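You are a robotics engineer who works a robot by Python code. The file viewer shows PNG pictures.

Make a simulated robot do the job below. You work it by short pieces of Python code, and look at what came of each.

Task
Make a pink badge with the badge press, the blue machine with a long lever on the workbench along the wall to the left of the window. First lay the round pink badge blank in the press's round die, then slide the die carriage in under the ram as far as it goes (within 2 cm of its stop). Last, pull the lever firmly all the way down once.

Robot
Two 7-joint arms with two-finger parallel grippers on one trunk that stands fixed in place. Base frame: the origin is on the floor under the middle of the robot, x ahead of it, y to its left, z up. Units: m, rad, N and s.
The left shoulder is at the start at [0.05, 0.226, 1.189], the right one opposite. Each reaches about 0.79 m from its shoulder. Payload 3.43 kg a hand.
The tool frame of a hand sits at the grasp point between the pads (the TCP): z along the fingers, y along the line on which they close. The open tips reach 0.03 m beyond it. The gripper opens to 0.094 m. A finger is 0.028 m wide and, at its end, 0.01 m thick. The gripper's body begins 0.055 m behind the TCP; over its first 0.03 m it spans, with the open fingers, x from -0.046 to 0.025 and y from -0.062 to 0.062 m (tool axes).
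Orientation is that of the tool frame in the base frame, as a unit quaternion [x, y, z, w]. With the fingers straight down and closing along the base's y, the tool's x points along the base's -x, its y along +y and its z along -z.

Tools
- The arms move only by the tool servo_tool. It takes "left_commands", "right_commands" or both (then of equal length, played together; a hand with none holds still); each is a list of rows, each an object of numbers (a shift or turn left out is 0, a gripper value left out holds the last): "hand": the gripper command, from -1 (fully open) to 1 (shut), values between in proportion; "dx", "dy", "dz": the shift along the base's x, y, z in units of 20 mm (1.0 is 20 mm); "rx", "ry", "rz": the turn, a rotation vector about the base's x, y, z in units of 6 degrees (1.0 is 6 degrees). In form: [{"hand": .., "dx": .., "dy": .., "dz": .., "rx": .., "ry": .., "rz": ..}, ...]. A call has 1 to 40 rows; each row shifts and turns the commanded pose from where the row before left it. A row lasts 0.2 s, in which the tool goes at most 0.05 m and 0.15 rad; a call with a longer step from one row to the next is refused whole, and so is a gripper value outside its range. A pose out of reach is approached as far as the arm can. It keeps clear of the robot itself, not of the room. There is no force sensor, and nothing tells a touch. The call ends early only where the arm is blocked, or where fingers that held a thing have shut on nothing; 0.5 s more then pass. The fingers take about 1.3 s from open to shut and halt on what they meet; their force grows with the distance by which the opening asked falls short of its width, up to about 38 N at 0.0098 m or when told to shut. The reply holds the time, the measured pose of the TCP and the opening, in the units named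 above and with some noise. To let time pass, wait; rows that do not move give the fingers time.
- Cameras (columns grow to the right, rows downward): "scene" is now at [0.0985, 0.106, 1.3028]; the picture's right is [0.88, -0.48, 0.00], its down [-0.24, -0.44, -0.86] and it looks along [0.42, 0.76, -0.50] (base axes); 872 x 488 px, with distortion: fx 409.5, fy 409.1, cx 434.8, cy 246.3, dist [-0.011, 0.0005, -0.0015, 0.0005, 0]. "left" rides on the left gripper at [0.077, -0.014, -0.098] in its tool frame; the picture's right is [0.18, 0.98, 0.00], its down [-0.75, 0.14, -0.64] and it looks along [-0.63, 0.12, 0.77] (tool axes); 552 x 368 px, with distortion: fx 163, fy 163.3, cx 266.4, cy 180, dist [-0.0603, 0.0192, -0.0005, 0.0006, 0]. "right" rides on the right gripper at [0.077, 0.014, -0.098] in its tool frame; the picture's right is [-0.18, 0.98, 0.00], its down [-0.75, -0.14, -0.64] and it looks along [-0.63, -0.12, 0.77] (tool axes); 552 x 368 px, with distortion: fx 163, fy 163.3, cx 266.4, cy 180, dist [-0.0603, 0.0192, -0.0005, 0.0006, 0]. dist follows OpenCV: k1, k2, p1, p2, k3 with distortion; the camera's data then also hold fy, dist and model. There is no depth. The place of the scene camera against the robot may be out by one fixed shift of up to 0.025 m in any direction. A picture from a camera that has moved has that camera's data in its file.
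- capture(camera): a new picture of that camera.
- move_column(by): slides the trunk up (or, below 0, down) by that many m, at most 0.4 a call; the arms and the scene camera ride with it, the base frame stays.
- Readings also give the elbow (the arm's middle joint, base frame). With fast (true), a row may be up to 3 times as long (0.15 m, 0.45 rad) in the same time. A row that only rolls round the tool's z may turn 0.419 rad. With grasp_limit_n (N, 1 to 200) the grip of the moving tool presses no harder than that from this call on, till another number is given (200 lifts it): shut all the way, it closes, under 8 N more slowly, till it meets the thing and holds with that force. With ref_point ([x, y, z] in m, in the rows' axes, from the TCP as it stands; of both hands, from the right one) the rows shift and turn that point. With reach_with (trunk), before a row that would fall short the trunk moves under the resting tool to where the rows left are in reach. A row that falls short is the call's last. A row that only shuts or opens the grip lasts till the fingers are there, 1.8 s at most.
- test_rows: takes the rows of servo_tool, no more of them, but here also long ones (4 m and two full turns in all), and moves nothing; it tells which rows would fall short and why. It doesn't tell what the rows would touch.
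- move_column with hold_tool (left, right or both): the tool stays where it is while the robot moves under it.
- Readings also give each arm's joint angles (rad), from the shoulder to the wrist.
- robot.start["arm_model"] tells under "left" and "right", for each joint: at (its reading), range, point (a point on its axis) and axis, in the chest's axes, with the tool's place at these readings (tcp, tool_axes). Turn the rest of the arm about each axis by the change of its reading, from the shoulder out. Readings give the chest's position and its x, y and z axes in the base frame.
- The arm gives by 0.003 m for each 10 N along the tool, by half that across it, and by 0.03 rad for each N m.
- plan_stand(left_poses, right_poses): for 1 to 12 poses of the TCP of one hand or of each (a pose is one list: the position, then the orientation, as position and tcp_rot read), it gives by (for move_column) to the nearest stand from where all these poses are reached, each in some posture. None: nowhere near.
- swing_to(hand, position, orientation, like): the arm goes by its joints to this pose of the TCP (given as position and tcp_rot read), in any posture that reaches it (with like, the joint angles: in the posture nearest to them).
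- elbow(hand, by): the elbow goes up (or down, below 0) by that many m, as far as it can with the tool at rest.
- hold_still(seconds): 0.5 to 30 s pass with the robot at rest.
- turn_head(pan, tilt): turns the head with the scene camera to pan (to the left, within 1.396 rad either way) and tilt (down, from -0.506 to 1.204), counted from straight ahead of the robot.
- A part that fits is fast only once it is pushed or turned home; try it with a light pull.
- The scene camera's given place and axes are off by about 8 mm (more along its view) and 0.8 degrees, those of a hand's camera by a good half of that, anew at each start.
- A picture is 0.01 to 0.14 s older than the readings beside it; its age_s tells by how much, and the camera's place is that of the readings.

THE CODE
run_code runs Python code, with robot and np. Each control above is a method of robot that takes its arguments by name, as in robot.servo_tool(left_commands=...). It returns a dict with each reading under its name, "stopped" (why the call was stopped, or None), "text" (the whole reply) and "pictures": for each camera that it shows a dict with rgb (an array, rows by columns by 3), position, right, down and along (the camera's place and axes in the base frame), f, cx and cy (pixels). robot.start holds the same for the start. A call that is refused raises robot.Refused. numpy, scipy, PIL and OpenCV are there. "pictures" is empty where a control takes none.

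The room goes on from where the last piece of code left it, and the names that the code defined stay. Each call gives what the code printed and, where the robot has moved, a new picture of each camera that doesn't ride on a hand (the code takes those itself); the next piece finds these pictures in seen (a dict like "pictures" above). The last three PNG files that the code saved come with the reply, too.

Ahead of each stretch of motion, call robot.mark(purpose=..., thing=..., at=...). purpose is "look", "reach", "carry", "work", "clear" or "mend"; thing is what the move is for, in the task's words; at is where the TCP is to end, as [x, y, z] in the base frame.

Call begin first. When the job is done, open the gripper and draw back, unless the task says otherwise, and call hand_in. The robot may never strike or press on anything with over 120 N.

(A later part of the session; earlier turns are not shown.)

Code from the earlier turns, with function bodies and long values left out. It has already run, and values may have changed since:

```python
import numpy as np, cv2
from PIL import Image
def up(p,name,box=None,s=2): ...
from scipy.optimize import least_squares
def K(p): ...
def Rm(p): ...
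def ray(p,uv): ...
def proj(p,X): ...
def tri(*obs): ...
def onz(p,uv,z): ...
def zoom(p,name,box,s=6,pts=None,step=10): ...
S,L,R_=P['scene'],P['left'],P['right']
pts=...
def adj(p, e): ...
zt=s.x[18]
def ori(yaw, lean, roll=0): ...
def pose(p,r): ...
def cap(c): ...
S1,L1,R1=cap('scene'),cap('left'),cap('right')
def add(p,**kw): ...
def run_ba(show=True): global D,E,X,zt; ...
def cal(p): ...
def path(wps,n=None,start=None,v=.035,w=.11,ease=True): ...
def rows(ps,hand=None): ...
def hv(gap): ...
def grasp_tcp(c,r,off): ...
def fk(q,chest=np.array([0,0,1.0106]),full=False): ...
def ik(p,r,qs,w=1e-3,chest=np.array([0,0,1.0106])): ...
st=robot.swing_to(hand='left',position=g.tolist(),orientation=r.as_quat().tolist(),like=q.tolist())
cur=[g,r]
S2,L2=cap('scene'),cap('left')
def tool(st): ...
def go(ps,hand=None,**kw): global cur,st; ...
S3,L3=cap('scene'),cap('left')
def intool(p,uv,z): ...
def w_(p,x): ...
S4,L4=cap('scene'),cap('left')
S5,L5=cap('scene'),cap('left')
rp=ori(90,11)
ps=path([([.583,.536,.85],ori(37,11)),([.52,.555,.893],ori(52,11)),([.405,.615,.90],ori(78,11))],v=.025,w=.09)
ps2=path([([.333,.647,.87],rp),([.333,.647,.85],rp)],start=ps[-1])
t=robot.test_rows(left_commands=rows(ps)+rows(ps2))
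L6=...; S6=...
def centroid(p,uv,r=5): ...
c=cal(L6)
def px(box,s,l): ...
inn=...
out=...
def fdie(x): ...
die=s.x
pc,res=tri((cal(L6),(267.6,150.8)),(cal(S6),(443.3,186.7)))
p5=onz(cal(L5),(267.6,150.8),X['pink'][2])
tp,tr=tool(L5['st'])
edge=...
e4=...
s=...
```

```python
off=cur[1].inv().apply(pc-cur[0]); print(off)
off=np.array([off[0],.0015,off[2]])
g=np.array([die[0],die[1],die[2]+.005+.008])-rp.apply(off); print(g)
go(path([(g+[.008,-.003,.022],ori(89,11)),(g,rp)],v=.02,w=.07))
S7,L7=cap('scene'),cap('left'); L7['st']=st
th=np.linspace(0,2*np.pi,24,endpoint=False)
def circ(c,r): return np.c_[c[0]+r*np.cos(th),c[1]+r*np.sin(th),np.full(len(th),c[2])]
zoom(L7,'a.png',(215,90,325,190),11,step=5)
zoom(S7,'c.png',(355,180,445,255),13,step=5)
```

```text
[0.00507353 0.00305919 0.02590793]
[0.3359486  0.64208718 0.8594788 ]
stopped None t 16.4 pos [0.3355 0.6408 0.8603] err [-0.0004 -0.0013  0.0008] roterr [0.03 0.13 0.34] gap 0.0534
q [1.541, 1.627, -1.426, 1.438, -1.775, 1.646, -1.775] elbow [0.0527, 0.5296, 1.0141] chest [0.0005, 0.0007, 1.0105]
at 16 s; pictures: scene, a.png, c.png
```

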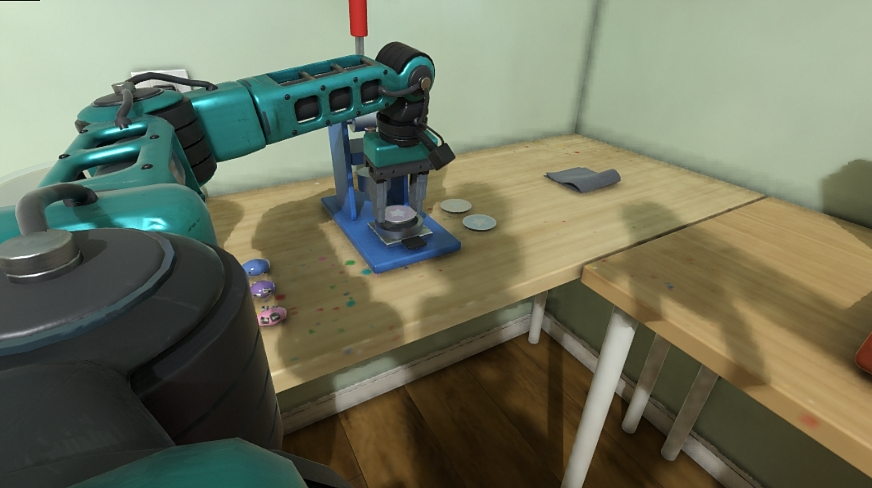

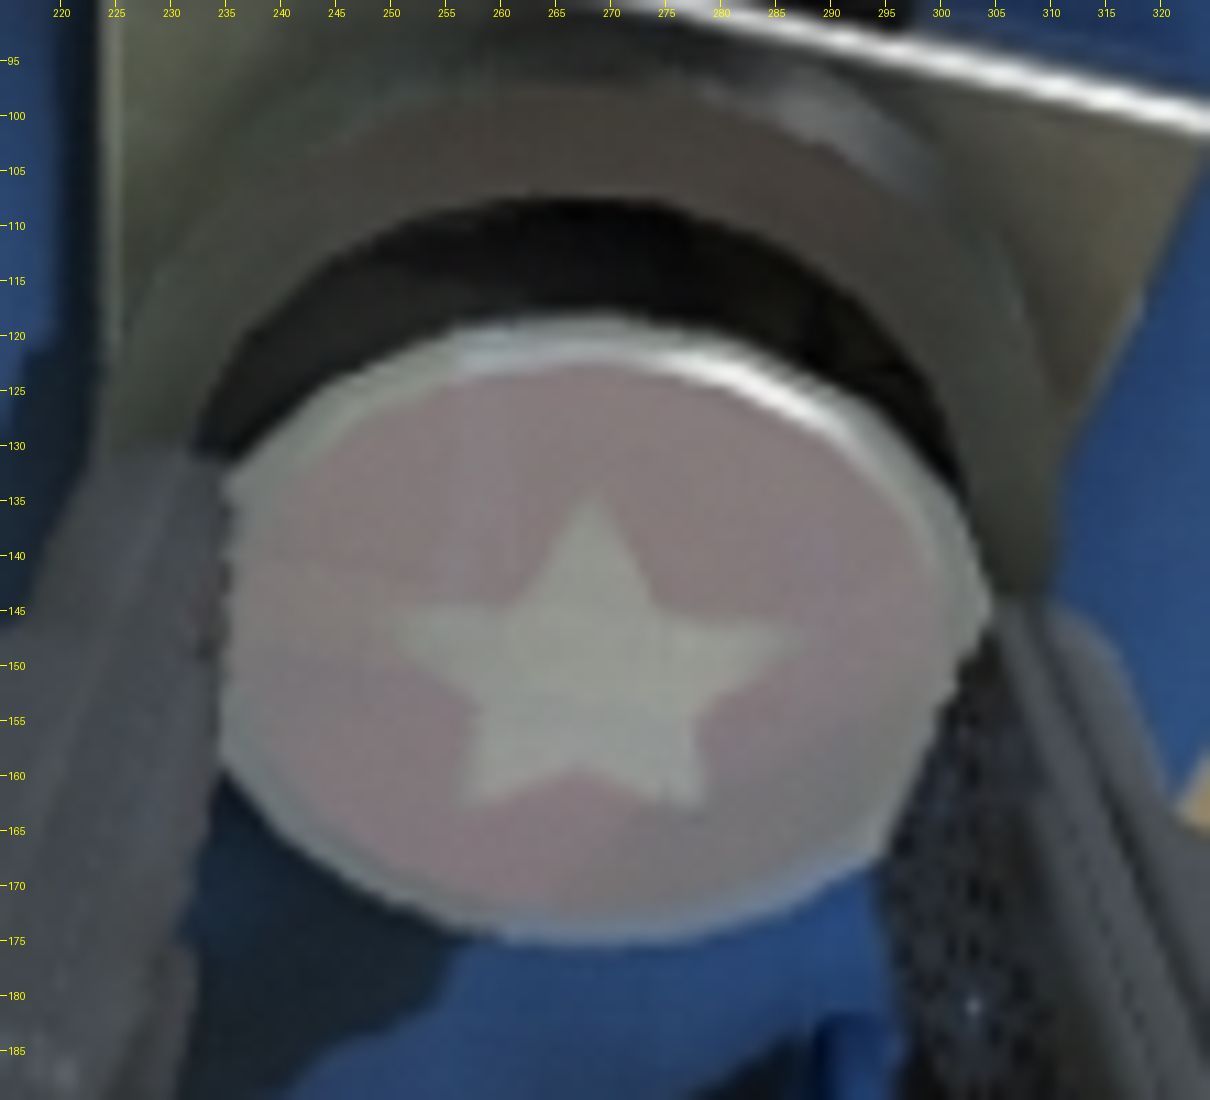

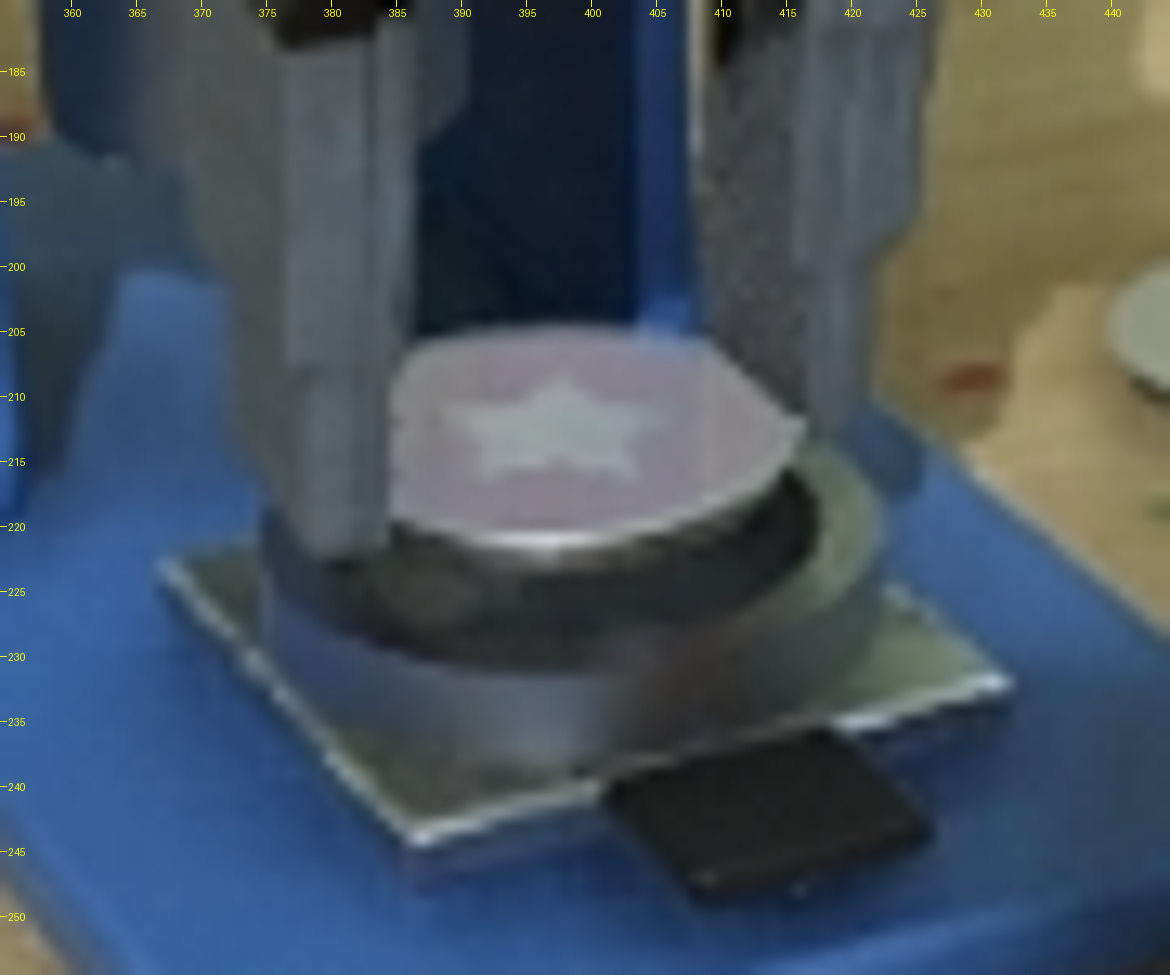

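```python
from scipy.ndimage import map_coordinates,gaussian_filter
def avg(cam,n=6):
    ps=[cap(cam) for i in range(n)]; p=ps[0]; p['f32']=np.mean([q['rgb'].astype(float) for q in ps],axis=0); p['rgb']=p['f32'].round().astype('uint8'); p['st']=st; return p
L7,S7=avg('left'),avg('scene')
def starc(p,uv,ru,rv):
    im=p['f32']; s=im[...,1]-im[...,0]
    yy,xx=np.mgrid[:s.shape[0],:s.shape[1]]; m=((xx-uv[0])/ru)**2+((yy-uv[1])/rv)**2<1
    lum=im.sum(2); res=[]
    for a in (s,im[...,1]):
        lo,hi=np.percentile(a[m],20),np.percentile(a[m],90); w=np.clip(((a-lo)/(hi-lo)-.25)*2,0,1)*m
        res.append(((w*xx).sum()/w.sum(),(w*yy).sum()/w.sum()))
    return np.round(res,2)
print(starc(L7,(267.6,150.8),23,18),starc(S7,(397.3,212.7),11,5.5))
i7=px((215,90),11,[(195,440),(212,390),(250,328),(325,262),(430,215),(570,196),(690,208),(800,255),(875,315),(935,395),(965,480)])
o7=px((215,90),11,[(1063,520),(1058,580),(88,460),(330,150),(430,102),(780,122),(880,175),(1025,340)])
def cfit(p,l,z):
    w=np.array([(lambda o,d:o+d*(z-o[2])/d[2])(*ray(p,uv))[:2] for uv in l]); s=least_squares(lambda x:np.linalg.norm(w-x[:2],axis=1)-x[2],np.r_[w.mean(0),.03]); return s.x.round(4),s.fun.std().round(5)
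print('die inner L7',cfit(cal(L7),i7,die[2]),'outer',cfit(cal(L7),o7,die[2]))
print('die inner S6',cfit(cal(S7),inn['S6'][1],die[2]),'outer',cfit(cal(S7),out['S6'][1],die[2]))
print('die inner L6',cfit(cal(L6),inn['L6'][1],die[2]),'outer',cfit(cal(L6),out['L6'][1],die[2]))
print('blank',tri((cal(L7),(267.6,150.8)),(cal(S7),(397.2,212.6))))
for z in (.830,.832,.834,.836): print(z,onz(cal(L7),(267.6,150.8),z),cfit(cal(L7),edge,z-.001),onz(cal(S7),(397.2,212.6),z))
zoom(L7,'a.png',(150,20,400,230),5)
```

```text
[[268.81 151.92]
 [268.16 150.75]] [[397.98 212.66]
 [397.17 212.66]]
die inner L7 (array([0.3356, 0.6419, 0.0312]), np.float64(0.0001)) outer (array([0.3355, 0.6422, 0.0387]), np.float64(0.0003))
die inner S6 (array([0.3344, 0.6422, 0.0311]), np.float64(0.00032)) outer (array([0.3345, 0.6415, 0.0381]), np.float64(0.00062))
die inner L6 (array([0.3346, 0.6424, 0.0312]), np.float64(0.00018)) outer (array([0.3343, 0.6418, 0.0383]), np.float64(0.00027))
blank (array([0.3339, 0.6428, 0.8322]), [[0.3, 0.7], [0.3, 0.2]])
0.83 [0.334  0.6441 0.83  ] (array([0.3335, 0.6458, 0.0317]), np.float64(0.00021)) [0.3356 0.6481 0.83  ]
0.832 [0.3343 0.6424 0.832 ] (array([0.3338, 0.6441, 0.0311]), np.float64(0.00021)) [0.334  0.6443 0.832 ]
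0.834 [0.3346 0.6407 0.834 ] (array([0.3341, 0.6423, 0.0305]), np.float64(0.0002)) [0.3324 0.6405 0.834 ]
0.836 [0.3348 0.639  0.836 ] (array([0.3343, 0.6406, 0.0299]), np.float64(0.0002)) [0.3307 0.6367 0.836 ]
at 16 s; pictures: a.png
```

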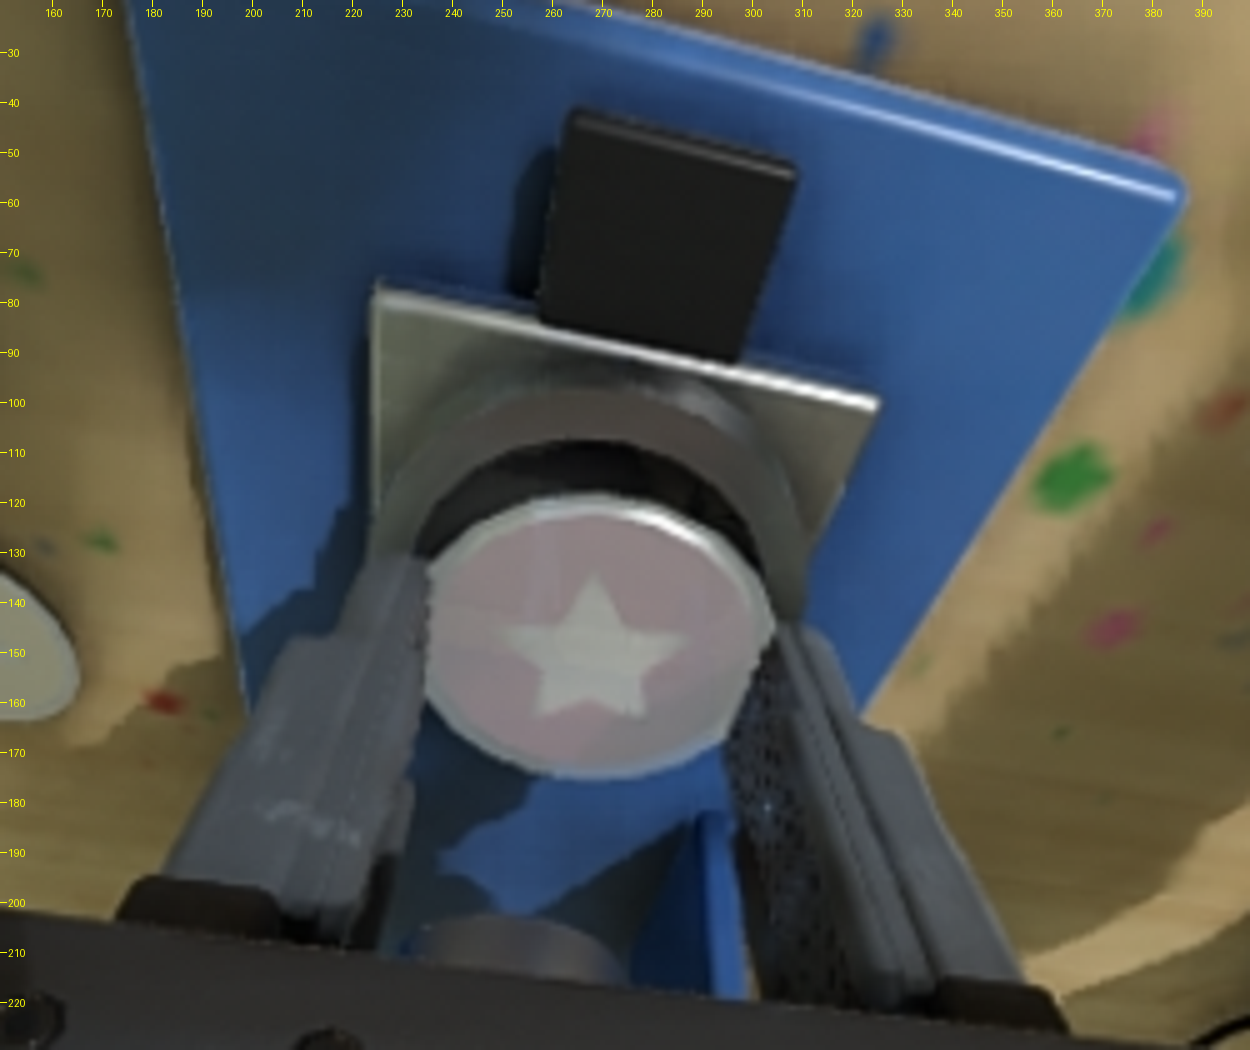

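```python
g=cur[0]+[.0013,.0002,-.0076]
go(path([(g,rp)],n=3))
L8,S8=avg('left'),avg('scene')
zoom(L8,'a.png',(215,90,325,190),11,step=5)
zoom(S8,'c.png',(355,180,445,255),13,step=5)
print(starc(L8,(267.6,150.8),23,18),starc(S8,(398.3,217),11,5.5))
```

```text
stopped None t 17.3 pos [0.3386 0.6418 0.8508] err [ 0.0014 -0.0005 -0.0011] roterr [ 0.03 -0.02  0.16] gap 0.0534
q [1.525, 1.625, -1.438, 1.436, -1.772, 1.62, -1.772] elbow [0.054, 0.5297, 1.0115] chest [0.0005, 0.0007, 1.0105]
[[268.77 151.85]
 [268.3  150.8 ]] [[398.55 216.82]
 [398.31 217.  ]]
at 17 s; pictures: scene, a.png, c.png
```

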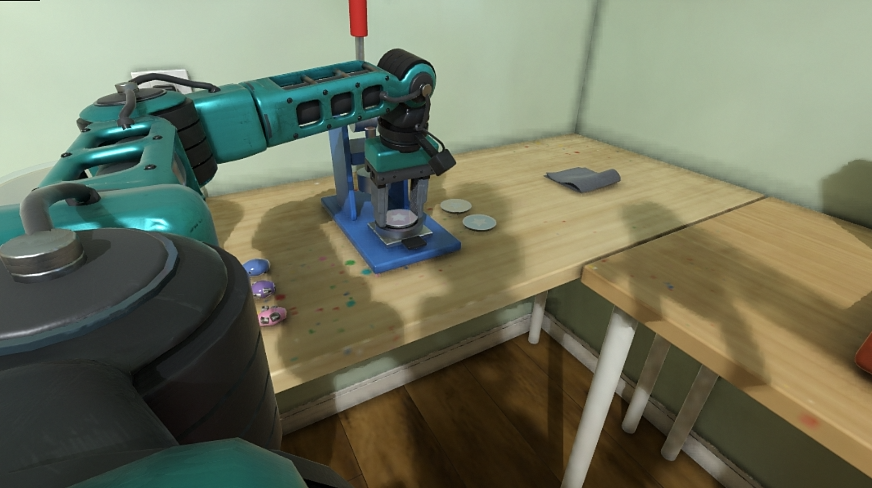

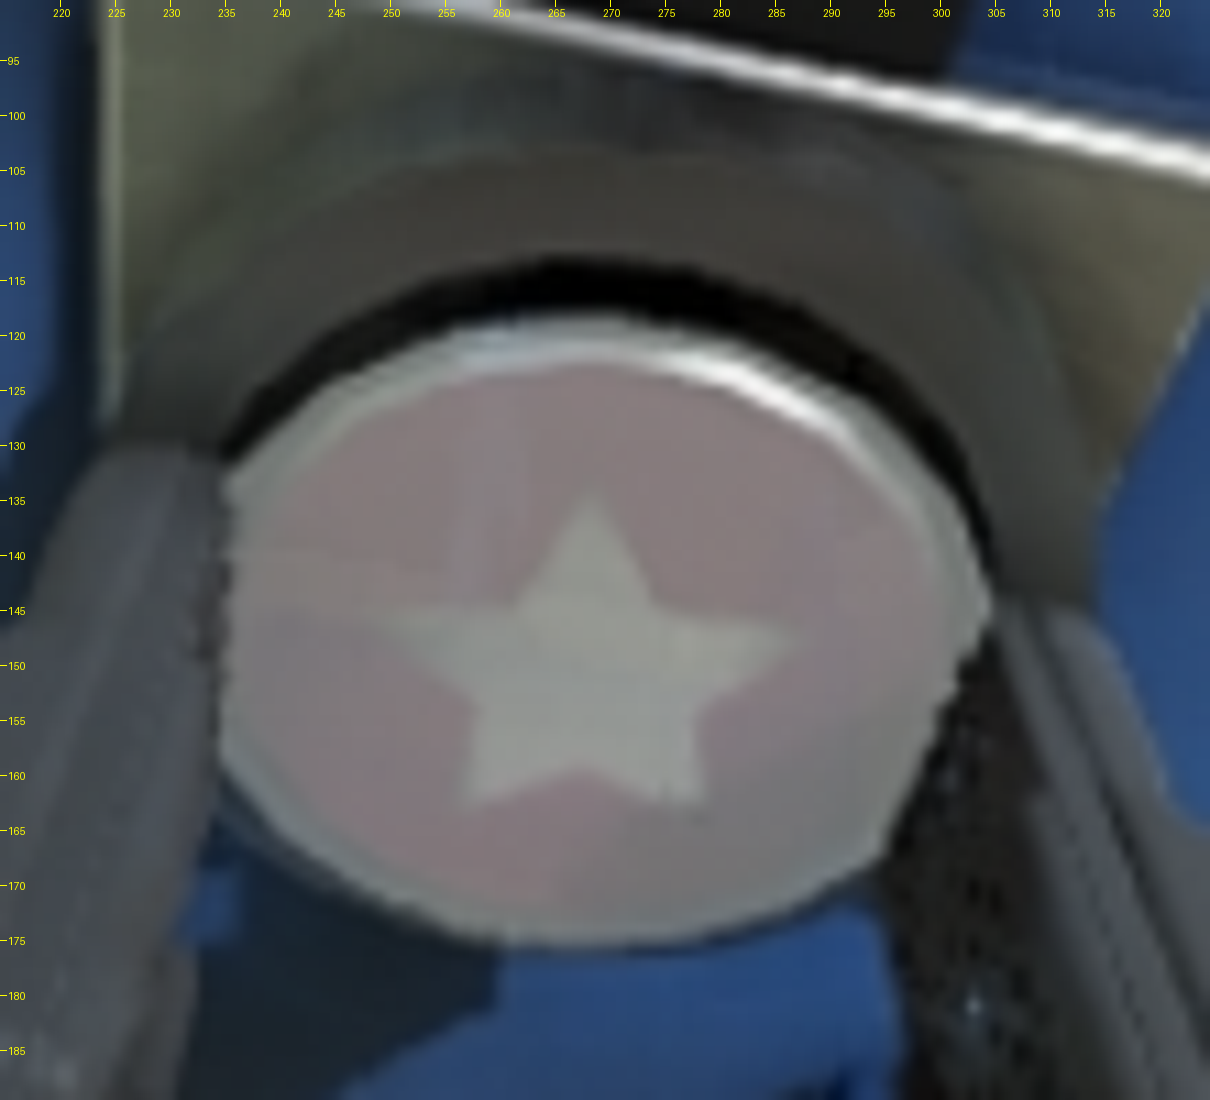

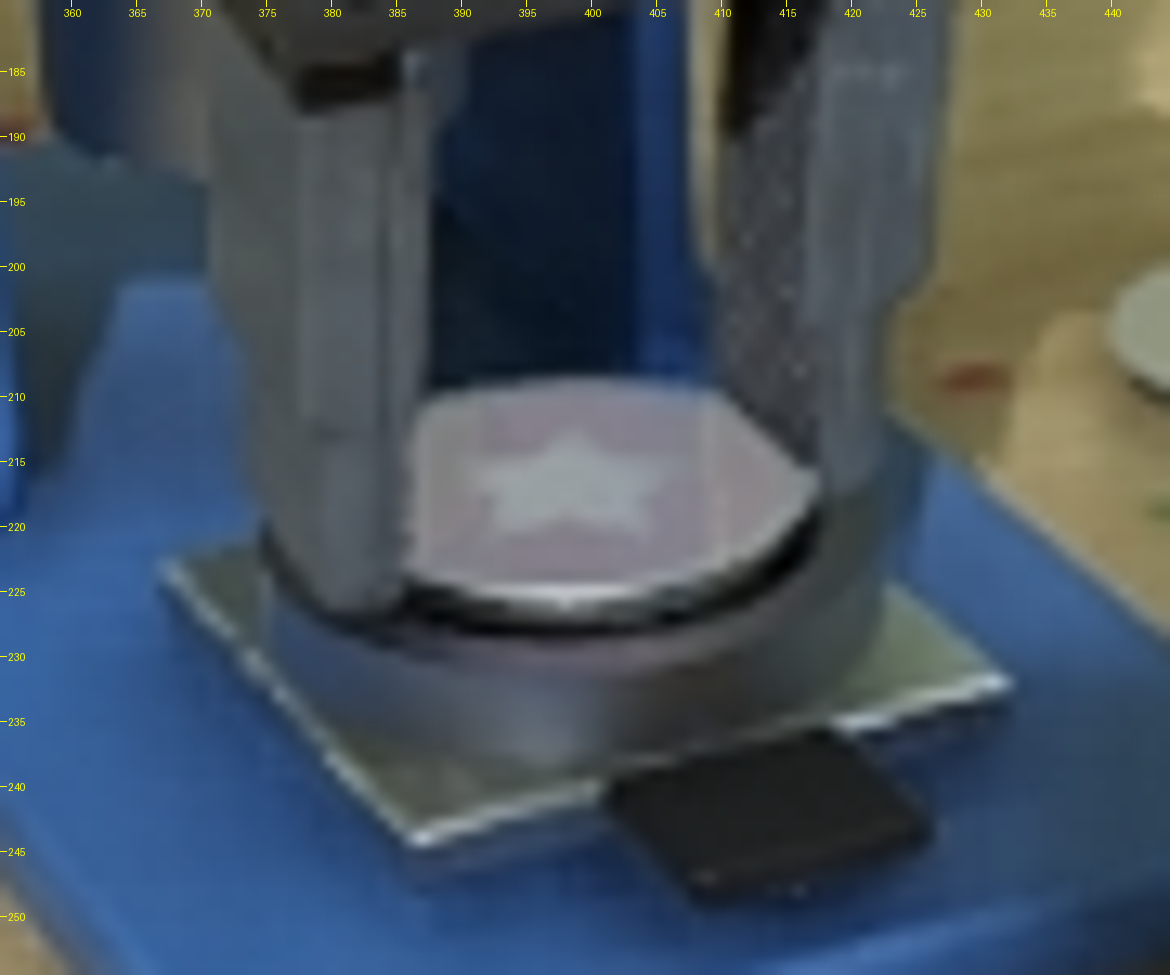

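```python
i8=px((215,90),11,[(222,447),(262,392),(335,327),(440,278),(580,256),(700,268),(800,306),(885,365),(950,438),(980,505),(993,560)])
for zz in (.8201,.8191):
    a=cfit(cal(L8),i8,zz); print(zz,a)
    for dz in (.003,.004,.005,.006):
        z=zz+dz
        print(dz,(onz(cal(L8),(267.8,150.8),z)[:2]-a[0][:2]).round(4),(cfit(cal(L8),edge,z-.001)[0]-[a[0][0],a[0][1],0]).round(4),(onz(cal(S8),(398.3,217.0),.8201+dz)[:2]-[.3344,.6422]).round(4))
```

```text
0.8201 (array([0.336 , 0.6417, 0.0305]), np.float64(7e-05))
0.003 [-0.0003  0.002 ] [-0.0006  0.0037  0.0313] [0.0017 0.0033]
0.004 [-0.0001  0.0011] [-0.0005  0.0028  0.031 ] [0.0009 0.0015]
0.005 [0.     0.0003] [-0.0003  0.002   0.0307] [ 0.0001 -0.0004]
0.006 [ 0.0001 -0.0006] [-0.0002  0.0011  0.0304] [-0.0007 -0.0022]
0.8191 (array([0.3358, 0.6425, 0.0308]), np.float64(7e-05))
0.003 [-0.0002  0.002 ] [-0.0006  0.0037  0.0315] [0.0017 0.0033]
0.004 [-0.0001  0.0012] [-0.0004  0.0029  0.0313] [0.0009 0.0015]
0.005 [0.0001 0.0003] [-0.0003  0.002   0.031 ] [ 0.0001 -0.0004]
0.006 [ 0.0002 -0.0005] [-0.0001  0.0012  0.0307] [-0.0007 -0.0022]
at 17 s; pictures: none, as the robot has not moved
```

```python
tips4=px((180,90),6,[(552,250),(670,340),(596,445),(457,432),(410,312)])
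tips8=px((215,90),11,[(590,480),(808,638),(703,812),(458,808),(368,617)])
z=X['pink'][2]
print(np.mean([onz(cal(L4),u,z) for u in tips4],0),cfit(cal(L4),tips4,z),cfit(cal(L4),e4,z))
z=.8248
print(np.mean([onz(cal(L8),u,z) for u in tips8],0),cfit(cal(L8),tips8,z),cfit(cal(L8),edge,z))
pk4=px((180,90),6,[(337,335),(365,260),(440,205),(540,185),(650,205),(715,262),(738,335),(715,415),(650,468),(540,493),(430,467),(365,410)])
print('pink4',cfit(cal(L4),pk4,X['pink'][2]))
def ortho(p,c,z,R=.05,n=600):
    a=np.linspace(-R,R,n); xx,yy=np.meshgrid(c[0]+a,c[1]-a); uv=proj(cal(p),np.c_[xx.ravel(),yy.ravel(),np.full(n*n,z)]).astype('f4').reshape(n,n,2)
    return cv2.remap(p['rgb'],uv[...,0],uv[...,1],cv2.INTER_CUBIC)
ims=[ortho(L8,(.336,.6417),.8201),ortho(L8,(.336,.6417),.8248),ortho(S8,(.3344,.6422),.8201),ortho(S8,(.3344,.6422),.8248)]
for im in ims: cv2.circle(im,(300,300),int(.031*6000),(255,255,0),1); cv2.circle(im,(300,300),2,(255,0,0),-1)
Image.fromarray(np.vstack([np.hstack(ims[:2]),np.hstack(ims[2:])])).save('a.png')
```

```text
[0.59396 0.5389  0.7863 ] (array([0.5941, 0.5389, 0.0182]), np.float64(0.00019)) (array([0.5939, 0.5392, 0.0302]), np.float64(0.00022))
[0.33598 0.64274 0.8248 ] (array([0.3361, 0.6425, 0.0172]), np.float64(0.00031)) (array([0.3357, 0.643 , 0.0305]), np.float64(0.0002))
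pink4 (array([0.5938, 0.539 , 0.027 ]), np.float64(0.0003))
at 17 s; pictures: a.png
```

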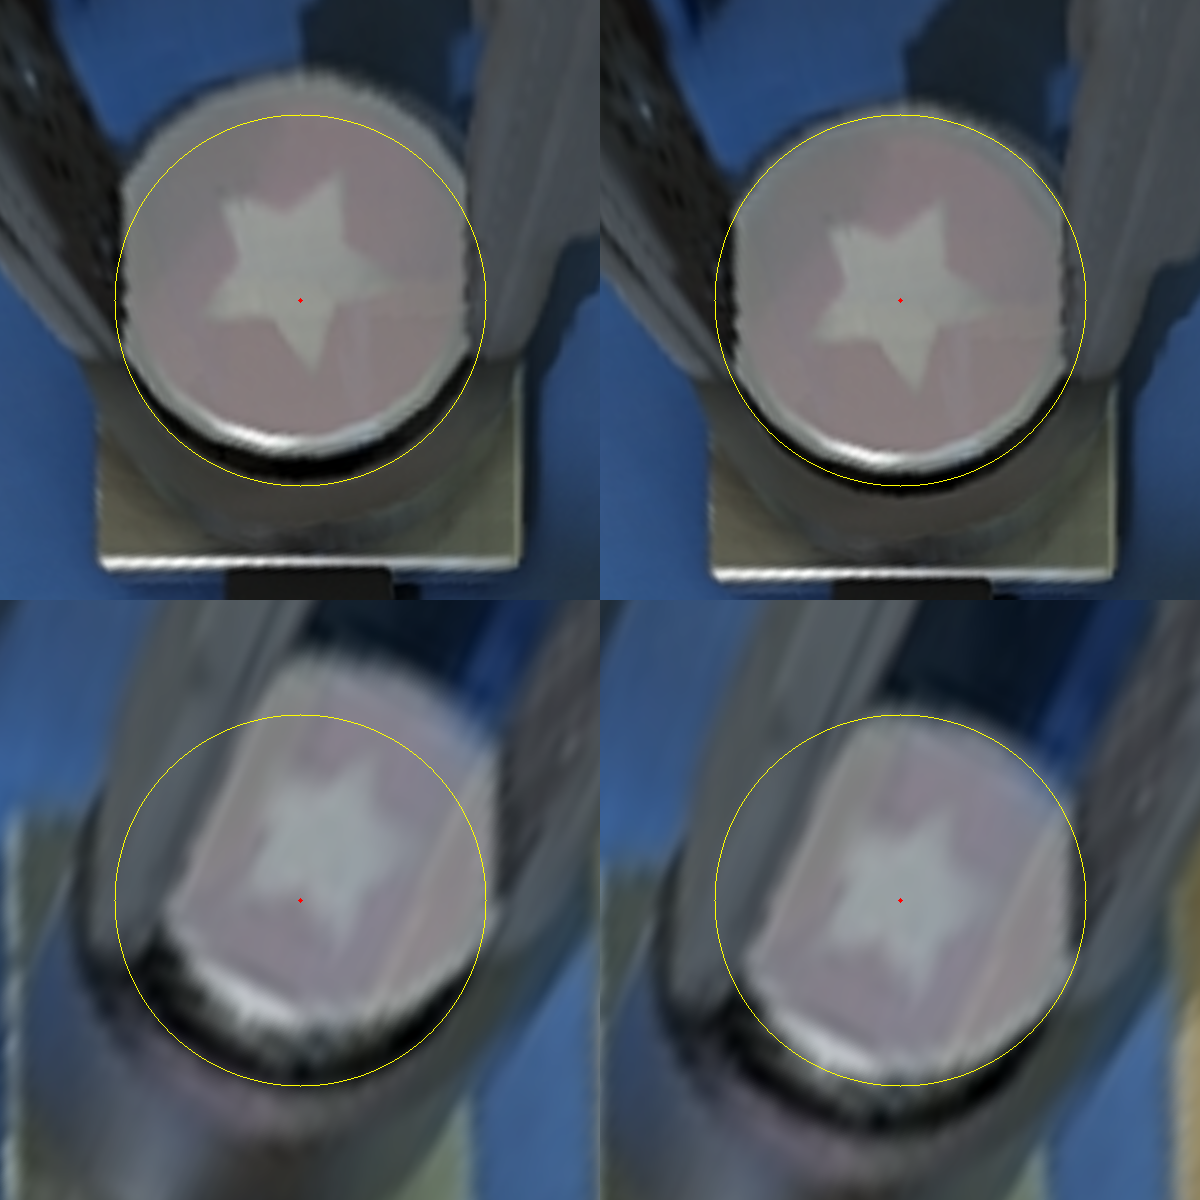

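```python
g=cur[0]+[0,-.0007,0]
ps=[tuple(cur),(g,rp),(g,rp),(g,rp)]
go(ps,hand=[None,None,hv(.068)])
L9,S9=avg('left'),avg('scene')
zoom(L9,'a.png',(215,90,325,190),11,step=5)
zoom(S9,'c.png',(355,180,445,255),13,step=5)
```

```text
stopped None t 18.2 pos [0.3385 0.6419 0.8511] err [ 0.0013  0.0003 -0.0008] roterr [ 0.03 -0.02  0.16] gap 0.0676
q [1.525, 1.625, -1.438, 1.436, -1.772, 1.621, -1.772] elbow [0.0523, 0.5318, 1.0148] chest [0.0005, 0.0007, 1.0105]
at 18 s; pictures: scene, a.png, c.png
```

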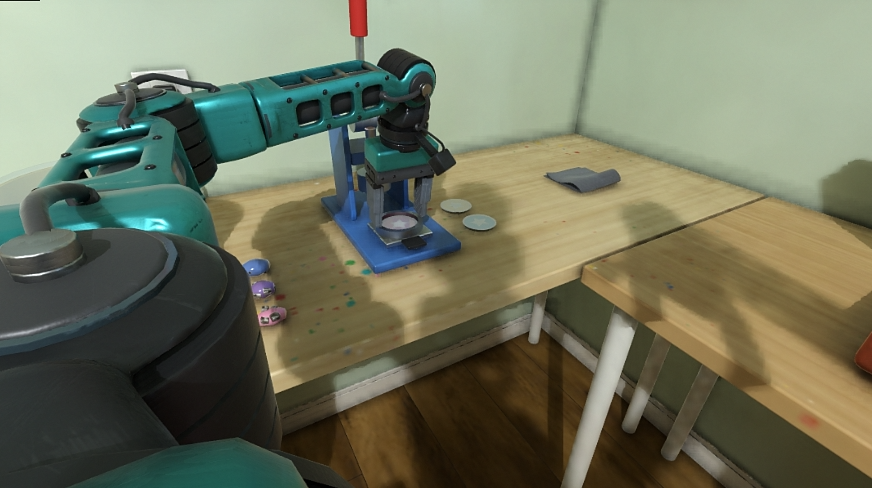

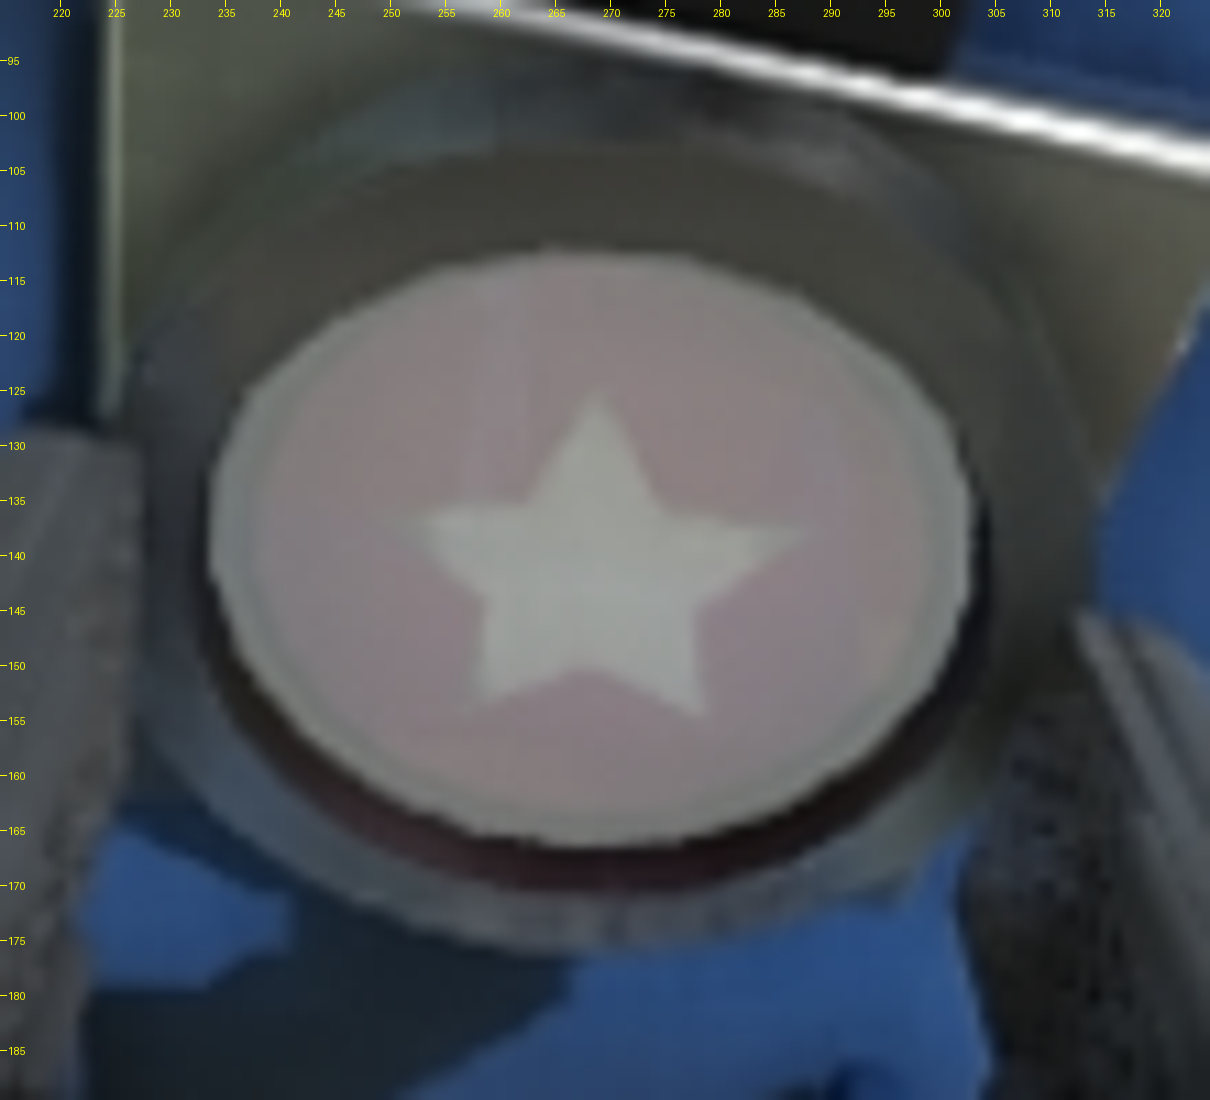

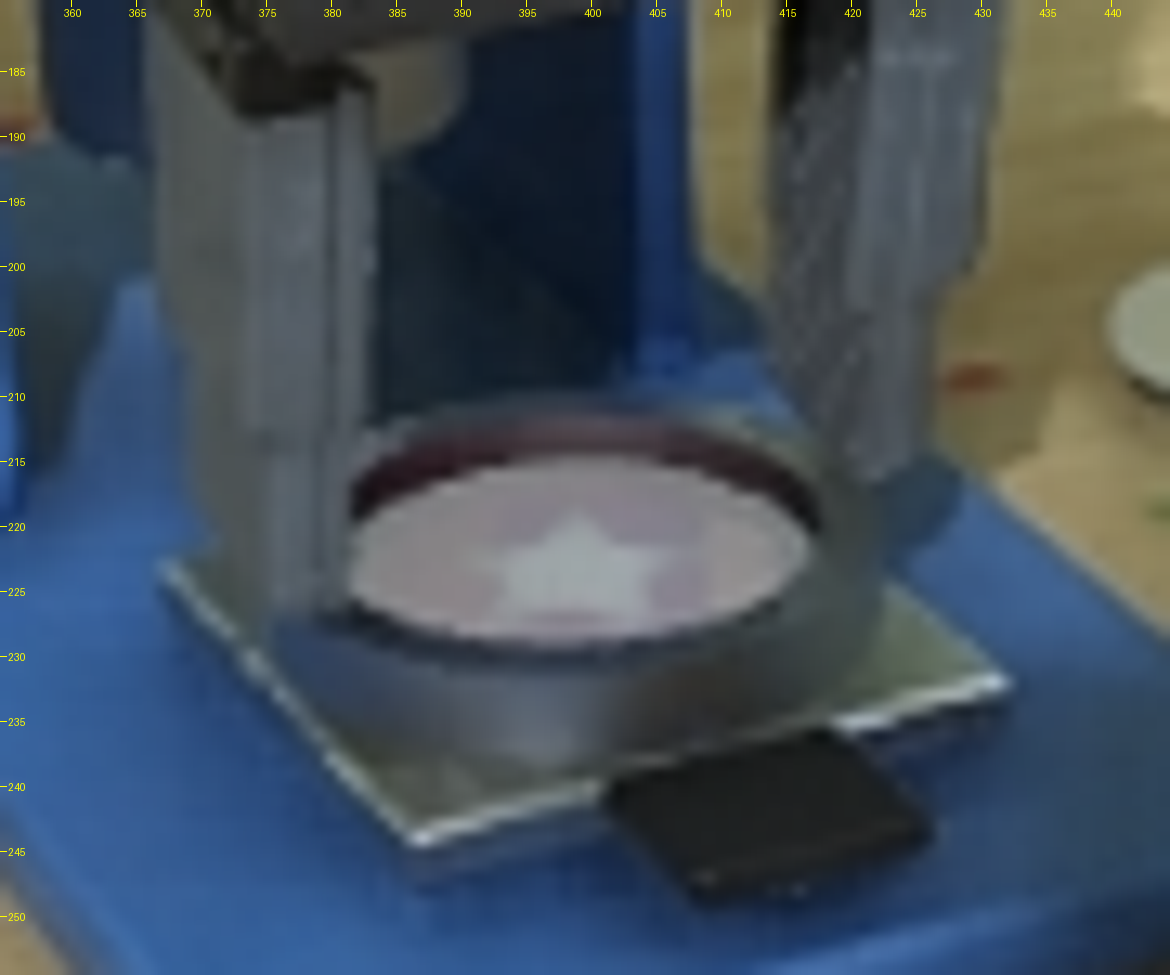

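```python
print('blank',tri((cal(L9),(268.1,141.7)),(cal(S9),(398.7,223.8))))
print('ram top',tri((cal(S1),(373.3,170.8)),(cal(S),(379.3,258.3))))
zoom(S3,'a.png',(0,130,220,260),5)
zoom(L,'b.png',(360,0,552,100),6)
zoom(S2,'c.png',(0,130,220,260),5)
```

```text
blank (array([0.3357, 0.6438, 0.8114]), [[0.1, 0.2], [0.1, 0.1]])
ram top (array([0.3335, 0.7399, 0.8708]), [[-0.2, 0.0], [0.2, -0.0]])
at 18 s; pictures: a.png, b.png, c.png
```

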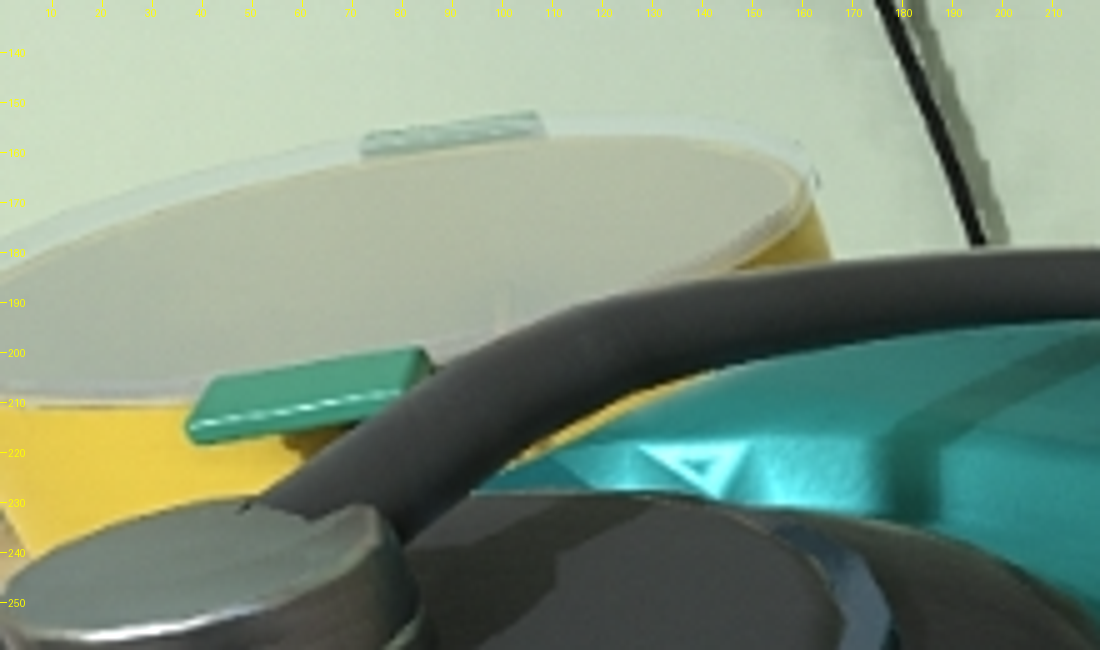

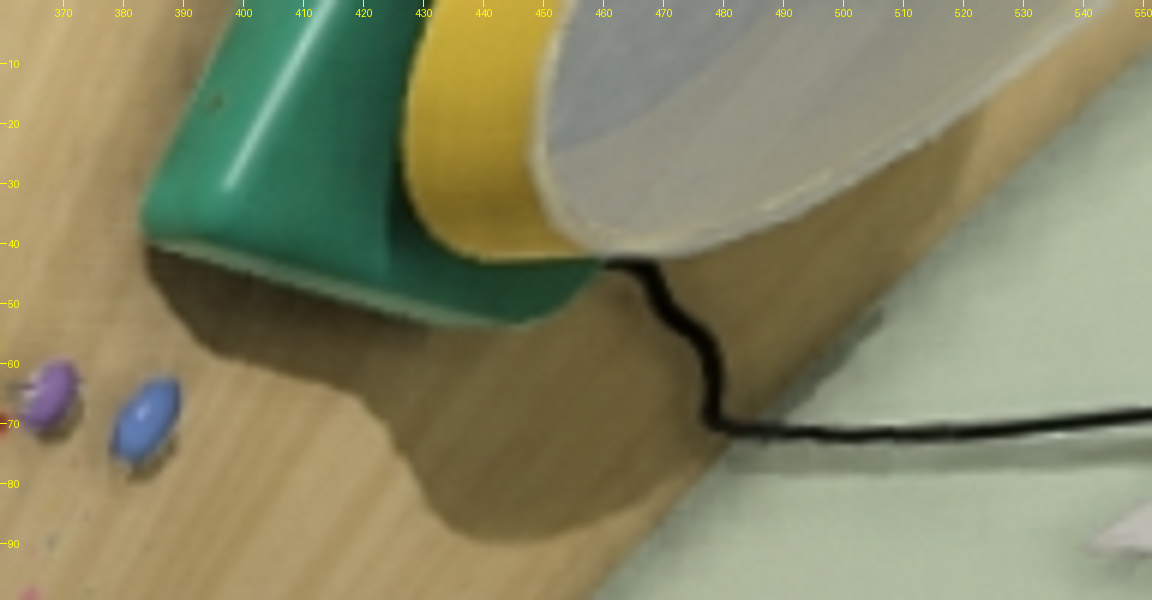

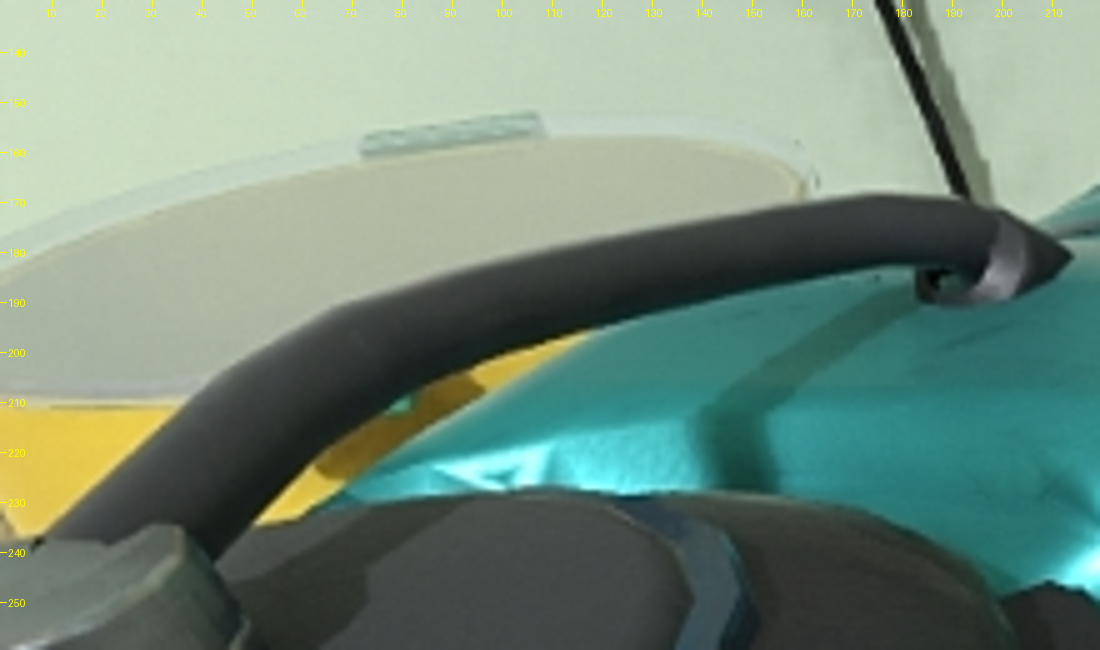

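```python
rim=[(S3,[(0,184),(40,169),(90,159),(135,156.5),(161,166),(150,180),(110,197),(30,211),(0,210)]),(L,[(454,1),(448,22),(452,36),(465,42),(490,36),(520,19),(543,2)])]
def f(x): return [np.linalg.norm((lambda o,d:o+d*(x[2]-o[2])/d[2])(*ray(cal(p),uv))[:2]-x[:2])-x[3] for p,l in rim for uv in l]
s=least_squares(f,[-.1,.73,.95,.12]); print('bowl',s.x.round(3),s.fun.std())
def onx(p,uv,x):
    o,d=ray(cal(p),uv); return (o+d*(x-o[0])/d[0]).round(4)
xc=.3345
print('ram',onx(S1,(373.3,170.8),xc),onx(S,(379.3,258.3),xc),onx(S1,(370,126.7),xc))
print('hub',onx(S1,(361.7,117.8),xc),onx(S,(370.3,213),xc),onx(L1,(440.5,197),xc))
print('axle',onx(S1,(328.7,121.7),xc-.058),onx(S,(340.6,219),xc-.058),onx(S1,(387,115.3),xc+.045),onx(S,(391.5,208.3),xc+.045))
print('red0',onx(S1,(358.4,34.3),xc),onx(S,(367.2,150.5),xc),'top',onx(S,(366.2,104),xc),onx(L,(443.8,202.8),xc))
rc=ori(90,30)
tabg=grasp_tcp([.3365,.574,.7985],rc,[.014,0,.03]); print(tabg)
ps=path([([.337,.633,.868],ori(90,13)),([.3365,.585,.858],ori(90,26)),(tabg,rc)],v=.02,w=.07)
ps2=path([(tabg+[0,.11,0],rc)],start=ps[-1],v=.02)
print(len(ps),robot.test_rows(left_commands=rows(ps)+rows(ps2))['text'])
q=np.array(st['left_joint angles'])
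for p_,r_ in ps+ps2[1:]:
    q,e=ik(p_,r_,q); print(p_.round(3),(p_+r_.apply([.014,0,.03])).round(3),(p_+r_.apply([-.014,0,.03])).round(3),q.round(2),fk(q,full=True)[2][3].round(2))
```

```text
bowl [-0.051  0.706  0.939  0.087] 0.0012219310677815574
ram [0.3345 0.7415 0.8701] [0.3345 0.7438 0.8683] [0.3345 0.7414 0.9461]
hub [0.3345 0.7786 0.9527] [0.3345 0.7743 0.9541] [0.3345 0.7697 0.9555]
axle [0.2765 0.7755 0.9535] [0.2765 0.7763 0.9544] [0.3795 0.7747 0.9527] [0.3795 0.7762 0.953 ]
red0 [0.3345 0.7618 1.0802] [0.3345 0.7633 1.0795] top [0.3345 0.7502 1.1598] [0.3345 0.7577 1.1583]
[0.3365     0.57112436 0.83148076]
9 every row is in reach
[0.337 0.642 0.852] [0.337 0.634 0.82 ] [0.337 0.661 0.825] [ 1.53  1.62 -1.44  1.43 -1.77  1.62 -1.77] [0.05 0.53 1.01]
[0.337 0.639 0.859] [0.337 0.631 0.827] [0.337 0.659 0.833] [ 1.53  1.63 -1.42  1.45 -1.78  1.64 -1.76] [0.05 0.53 1.01]
[0.337 0.633 0.868] [0.337 0.626 0.836] [0.337 0.653 0.842] [ 1.54  1.63 -1.41  1.5  -1.81  1.67 -1.73] [0.05 0.53 1.01]
[0.337 0.62  0.867] [0.337 0.615 0.834] [0.337 0.642 0.842] [ 1.53  1.65 -1.41  1.6  -1.86  1.67 -1.65] [0.05 0.53 1.01]
[0.337 0.604 0.864] [0.337 0.602 0.831] [0.337 0.628 0.841] [ 1.52  1.66 -1.42  1.7  -1.92  1.68 -1.56] [0.04 0.53 1.01]
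[0.337 0.59  0.86 ] [0.337 0.589 0.827] [0.337 0.615 0.839] [ 1.5   1.66 -1.43  1.79 -1.98  1.68 -1.48] [0.04 0.53 1.01]
[0.336 0.579 0.851] [0.336 0.581 0.818] [0.336 0.605 0.831] [ 1.47  1.66 -1.45  1.85 -2.03  1.68 -1.4 ] [0.04 0.53 1.01]
[0.336 0.574 0.839] [0.336 0.576 0.806] [0.336 0.6   0.819] [ 1.45  1.65 -1.47  1.89 -2.07  1.66 -1.35] [0.05 0.53 1.01]
[0.336 0.571 0.831] [0.336 0.574 0.798] [0.336 0.598 0.812] [ 1.43  1.65 -1.48  1.9  -2.09  1.65 -1.32] [0.05 0.53 1.01]
[0.336 0.577 0.831] [0.336 0.58  0.798] [0.336 0.604 0.812] [ 1.42  1.65 -1.48  1.88 -2.09  1.64 -1.34] [0.05 0.53 1.01]
[0.336 0.589 0.831] [0.336 0.592 0.798] [0.336 0.617 0.812] [ 1.38  1.66 -1.45  1.84 -2.09  1.61 -1.38] [0.04 0.53 1.01]
[0.336 0.608 0.831] [0.336 0.611 0.798] [0.336 0.635 0.812] [ 1.35  1.66 -1.42  1.79 -2.08  1.58 -1.43] [0.04 0.53 1.02]
[0.336 0.626 0.831] [0.336 0.629 0.798] [0.336 0.653 0.812] [ 1.31  1.66 -1.38  1.73 -2.08  1.54 -1.48] [0.04 0.53 1.02]
[0.336 0.644 0.831] [0.336 0.647 0.798] [0.336 0.672 0.812] [ 1.31  1.66 -1.38  1.66 -2.08  1.51 -1.53] [0.04 0.53 1.02]
[0.336 0.663 0.831] [0.336 0.666 0.798] [0.336 0.69  0.812] [ 1.3   1.66 -1.37  1.59 -2.07  1.48 -1.59] [0.04 0.53 1.02]
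[0.336 0.675 0.831] [0.336 0.678 0.798] [0.336 0.702 0.812] [ 1.29  1.65 -1.36  1.55 -2.07  1.46 -1.63] [0.05 0.53 1.02]
[0.336 0.681 0.831] [0.336 0.684 0.798] [0.336 0.708 0.812] [ 1.26  1.65 -1.33  1.52 -2.07  1.45 -1.64] [0.05 0.53 1.02]
at 18 s; pictures: scene
```

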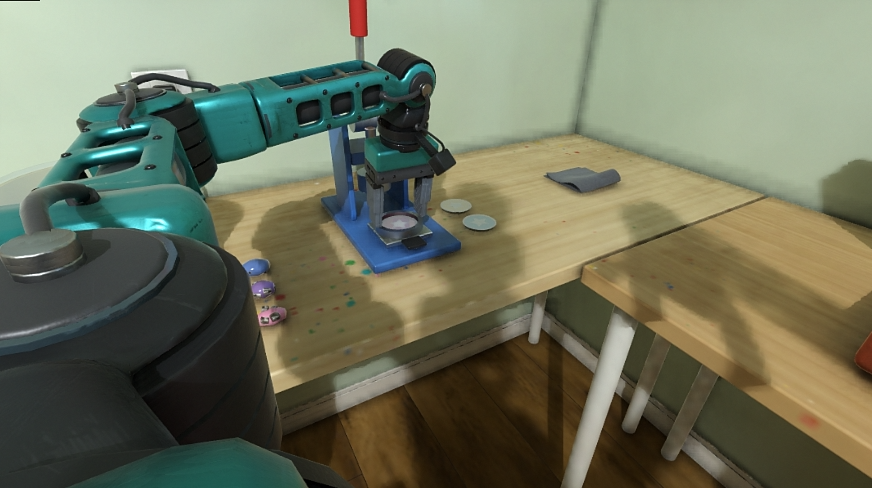

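```python
tabg=grasp_tcp([.337,.574,.7985],rc,[.014,0,.03])
ps=path([([.337,.633,.868],ori(90,13)),([.337,.583,.858],ori(90,26)),(tabg,rc)],v=.02,w=.07)
robot.mark(purpose='reach',thing='die carriage',at=tabg.round(3).tolist())
go(ps,hand=[None,None]+[hv(.046)]*(len(ps)-3))
L10,S10=avg('left',2),avg('scene',2)
zoom(L10,'a.png',(170,80,370,230),6)
zoom(S10,'c.png',(345,170,475,280),9,step=5)
```

```text
stopped None t 20.3 pos [0.3368 0.5703 0.8326] err [-0.0002 -0.0008  0.0011] roterr [-0.08 -0.12  0.14] gap 0.0466
q [1.452, 1.646, -1.494, 1.897, -2.082, 1.658, -1.328] elbow [0.0443, 0.5306, 1.0099] chest [-0.0005, 0.0, 1.0079]
at 20 s; pictures: scene, a.png, c.png
```

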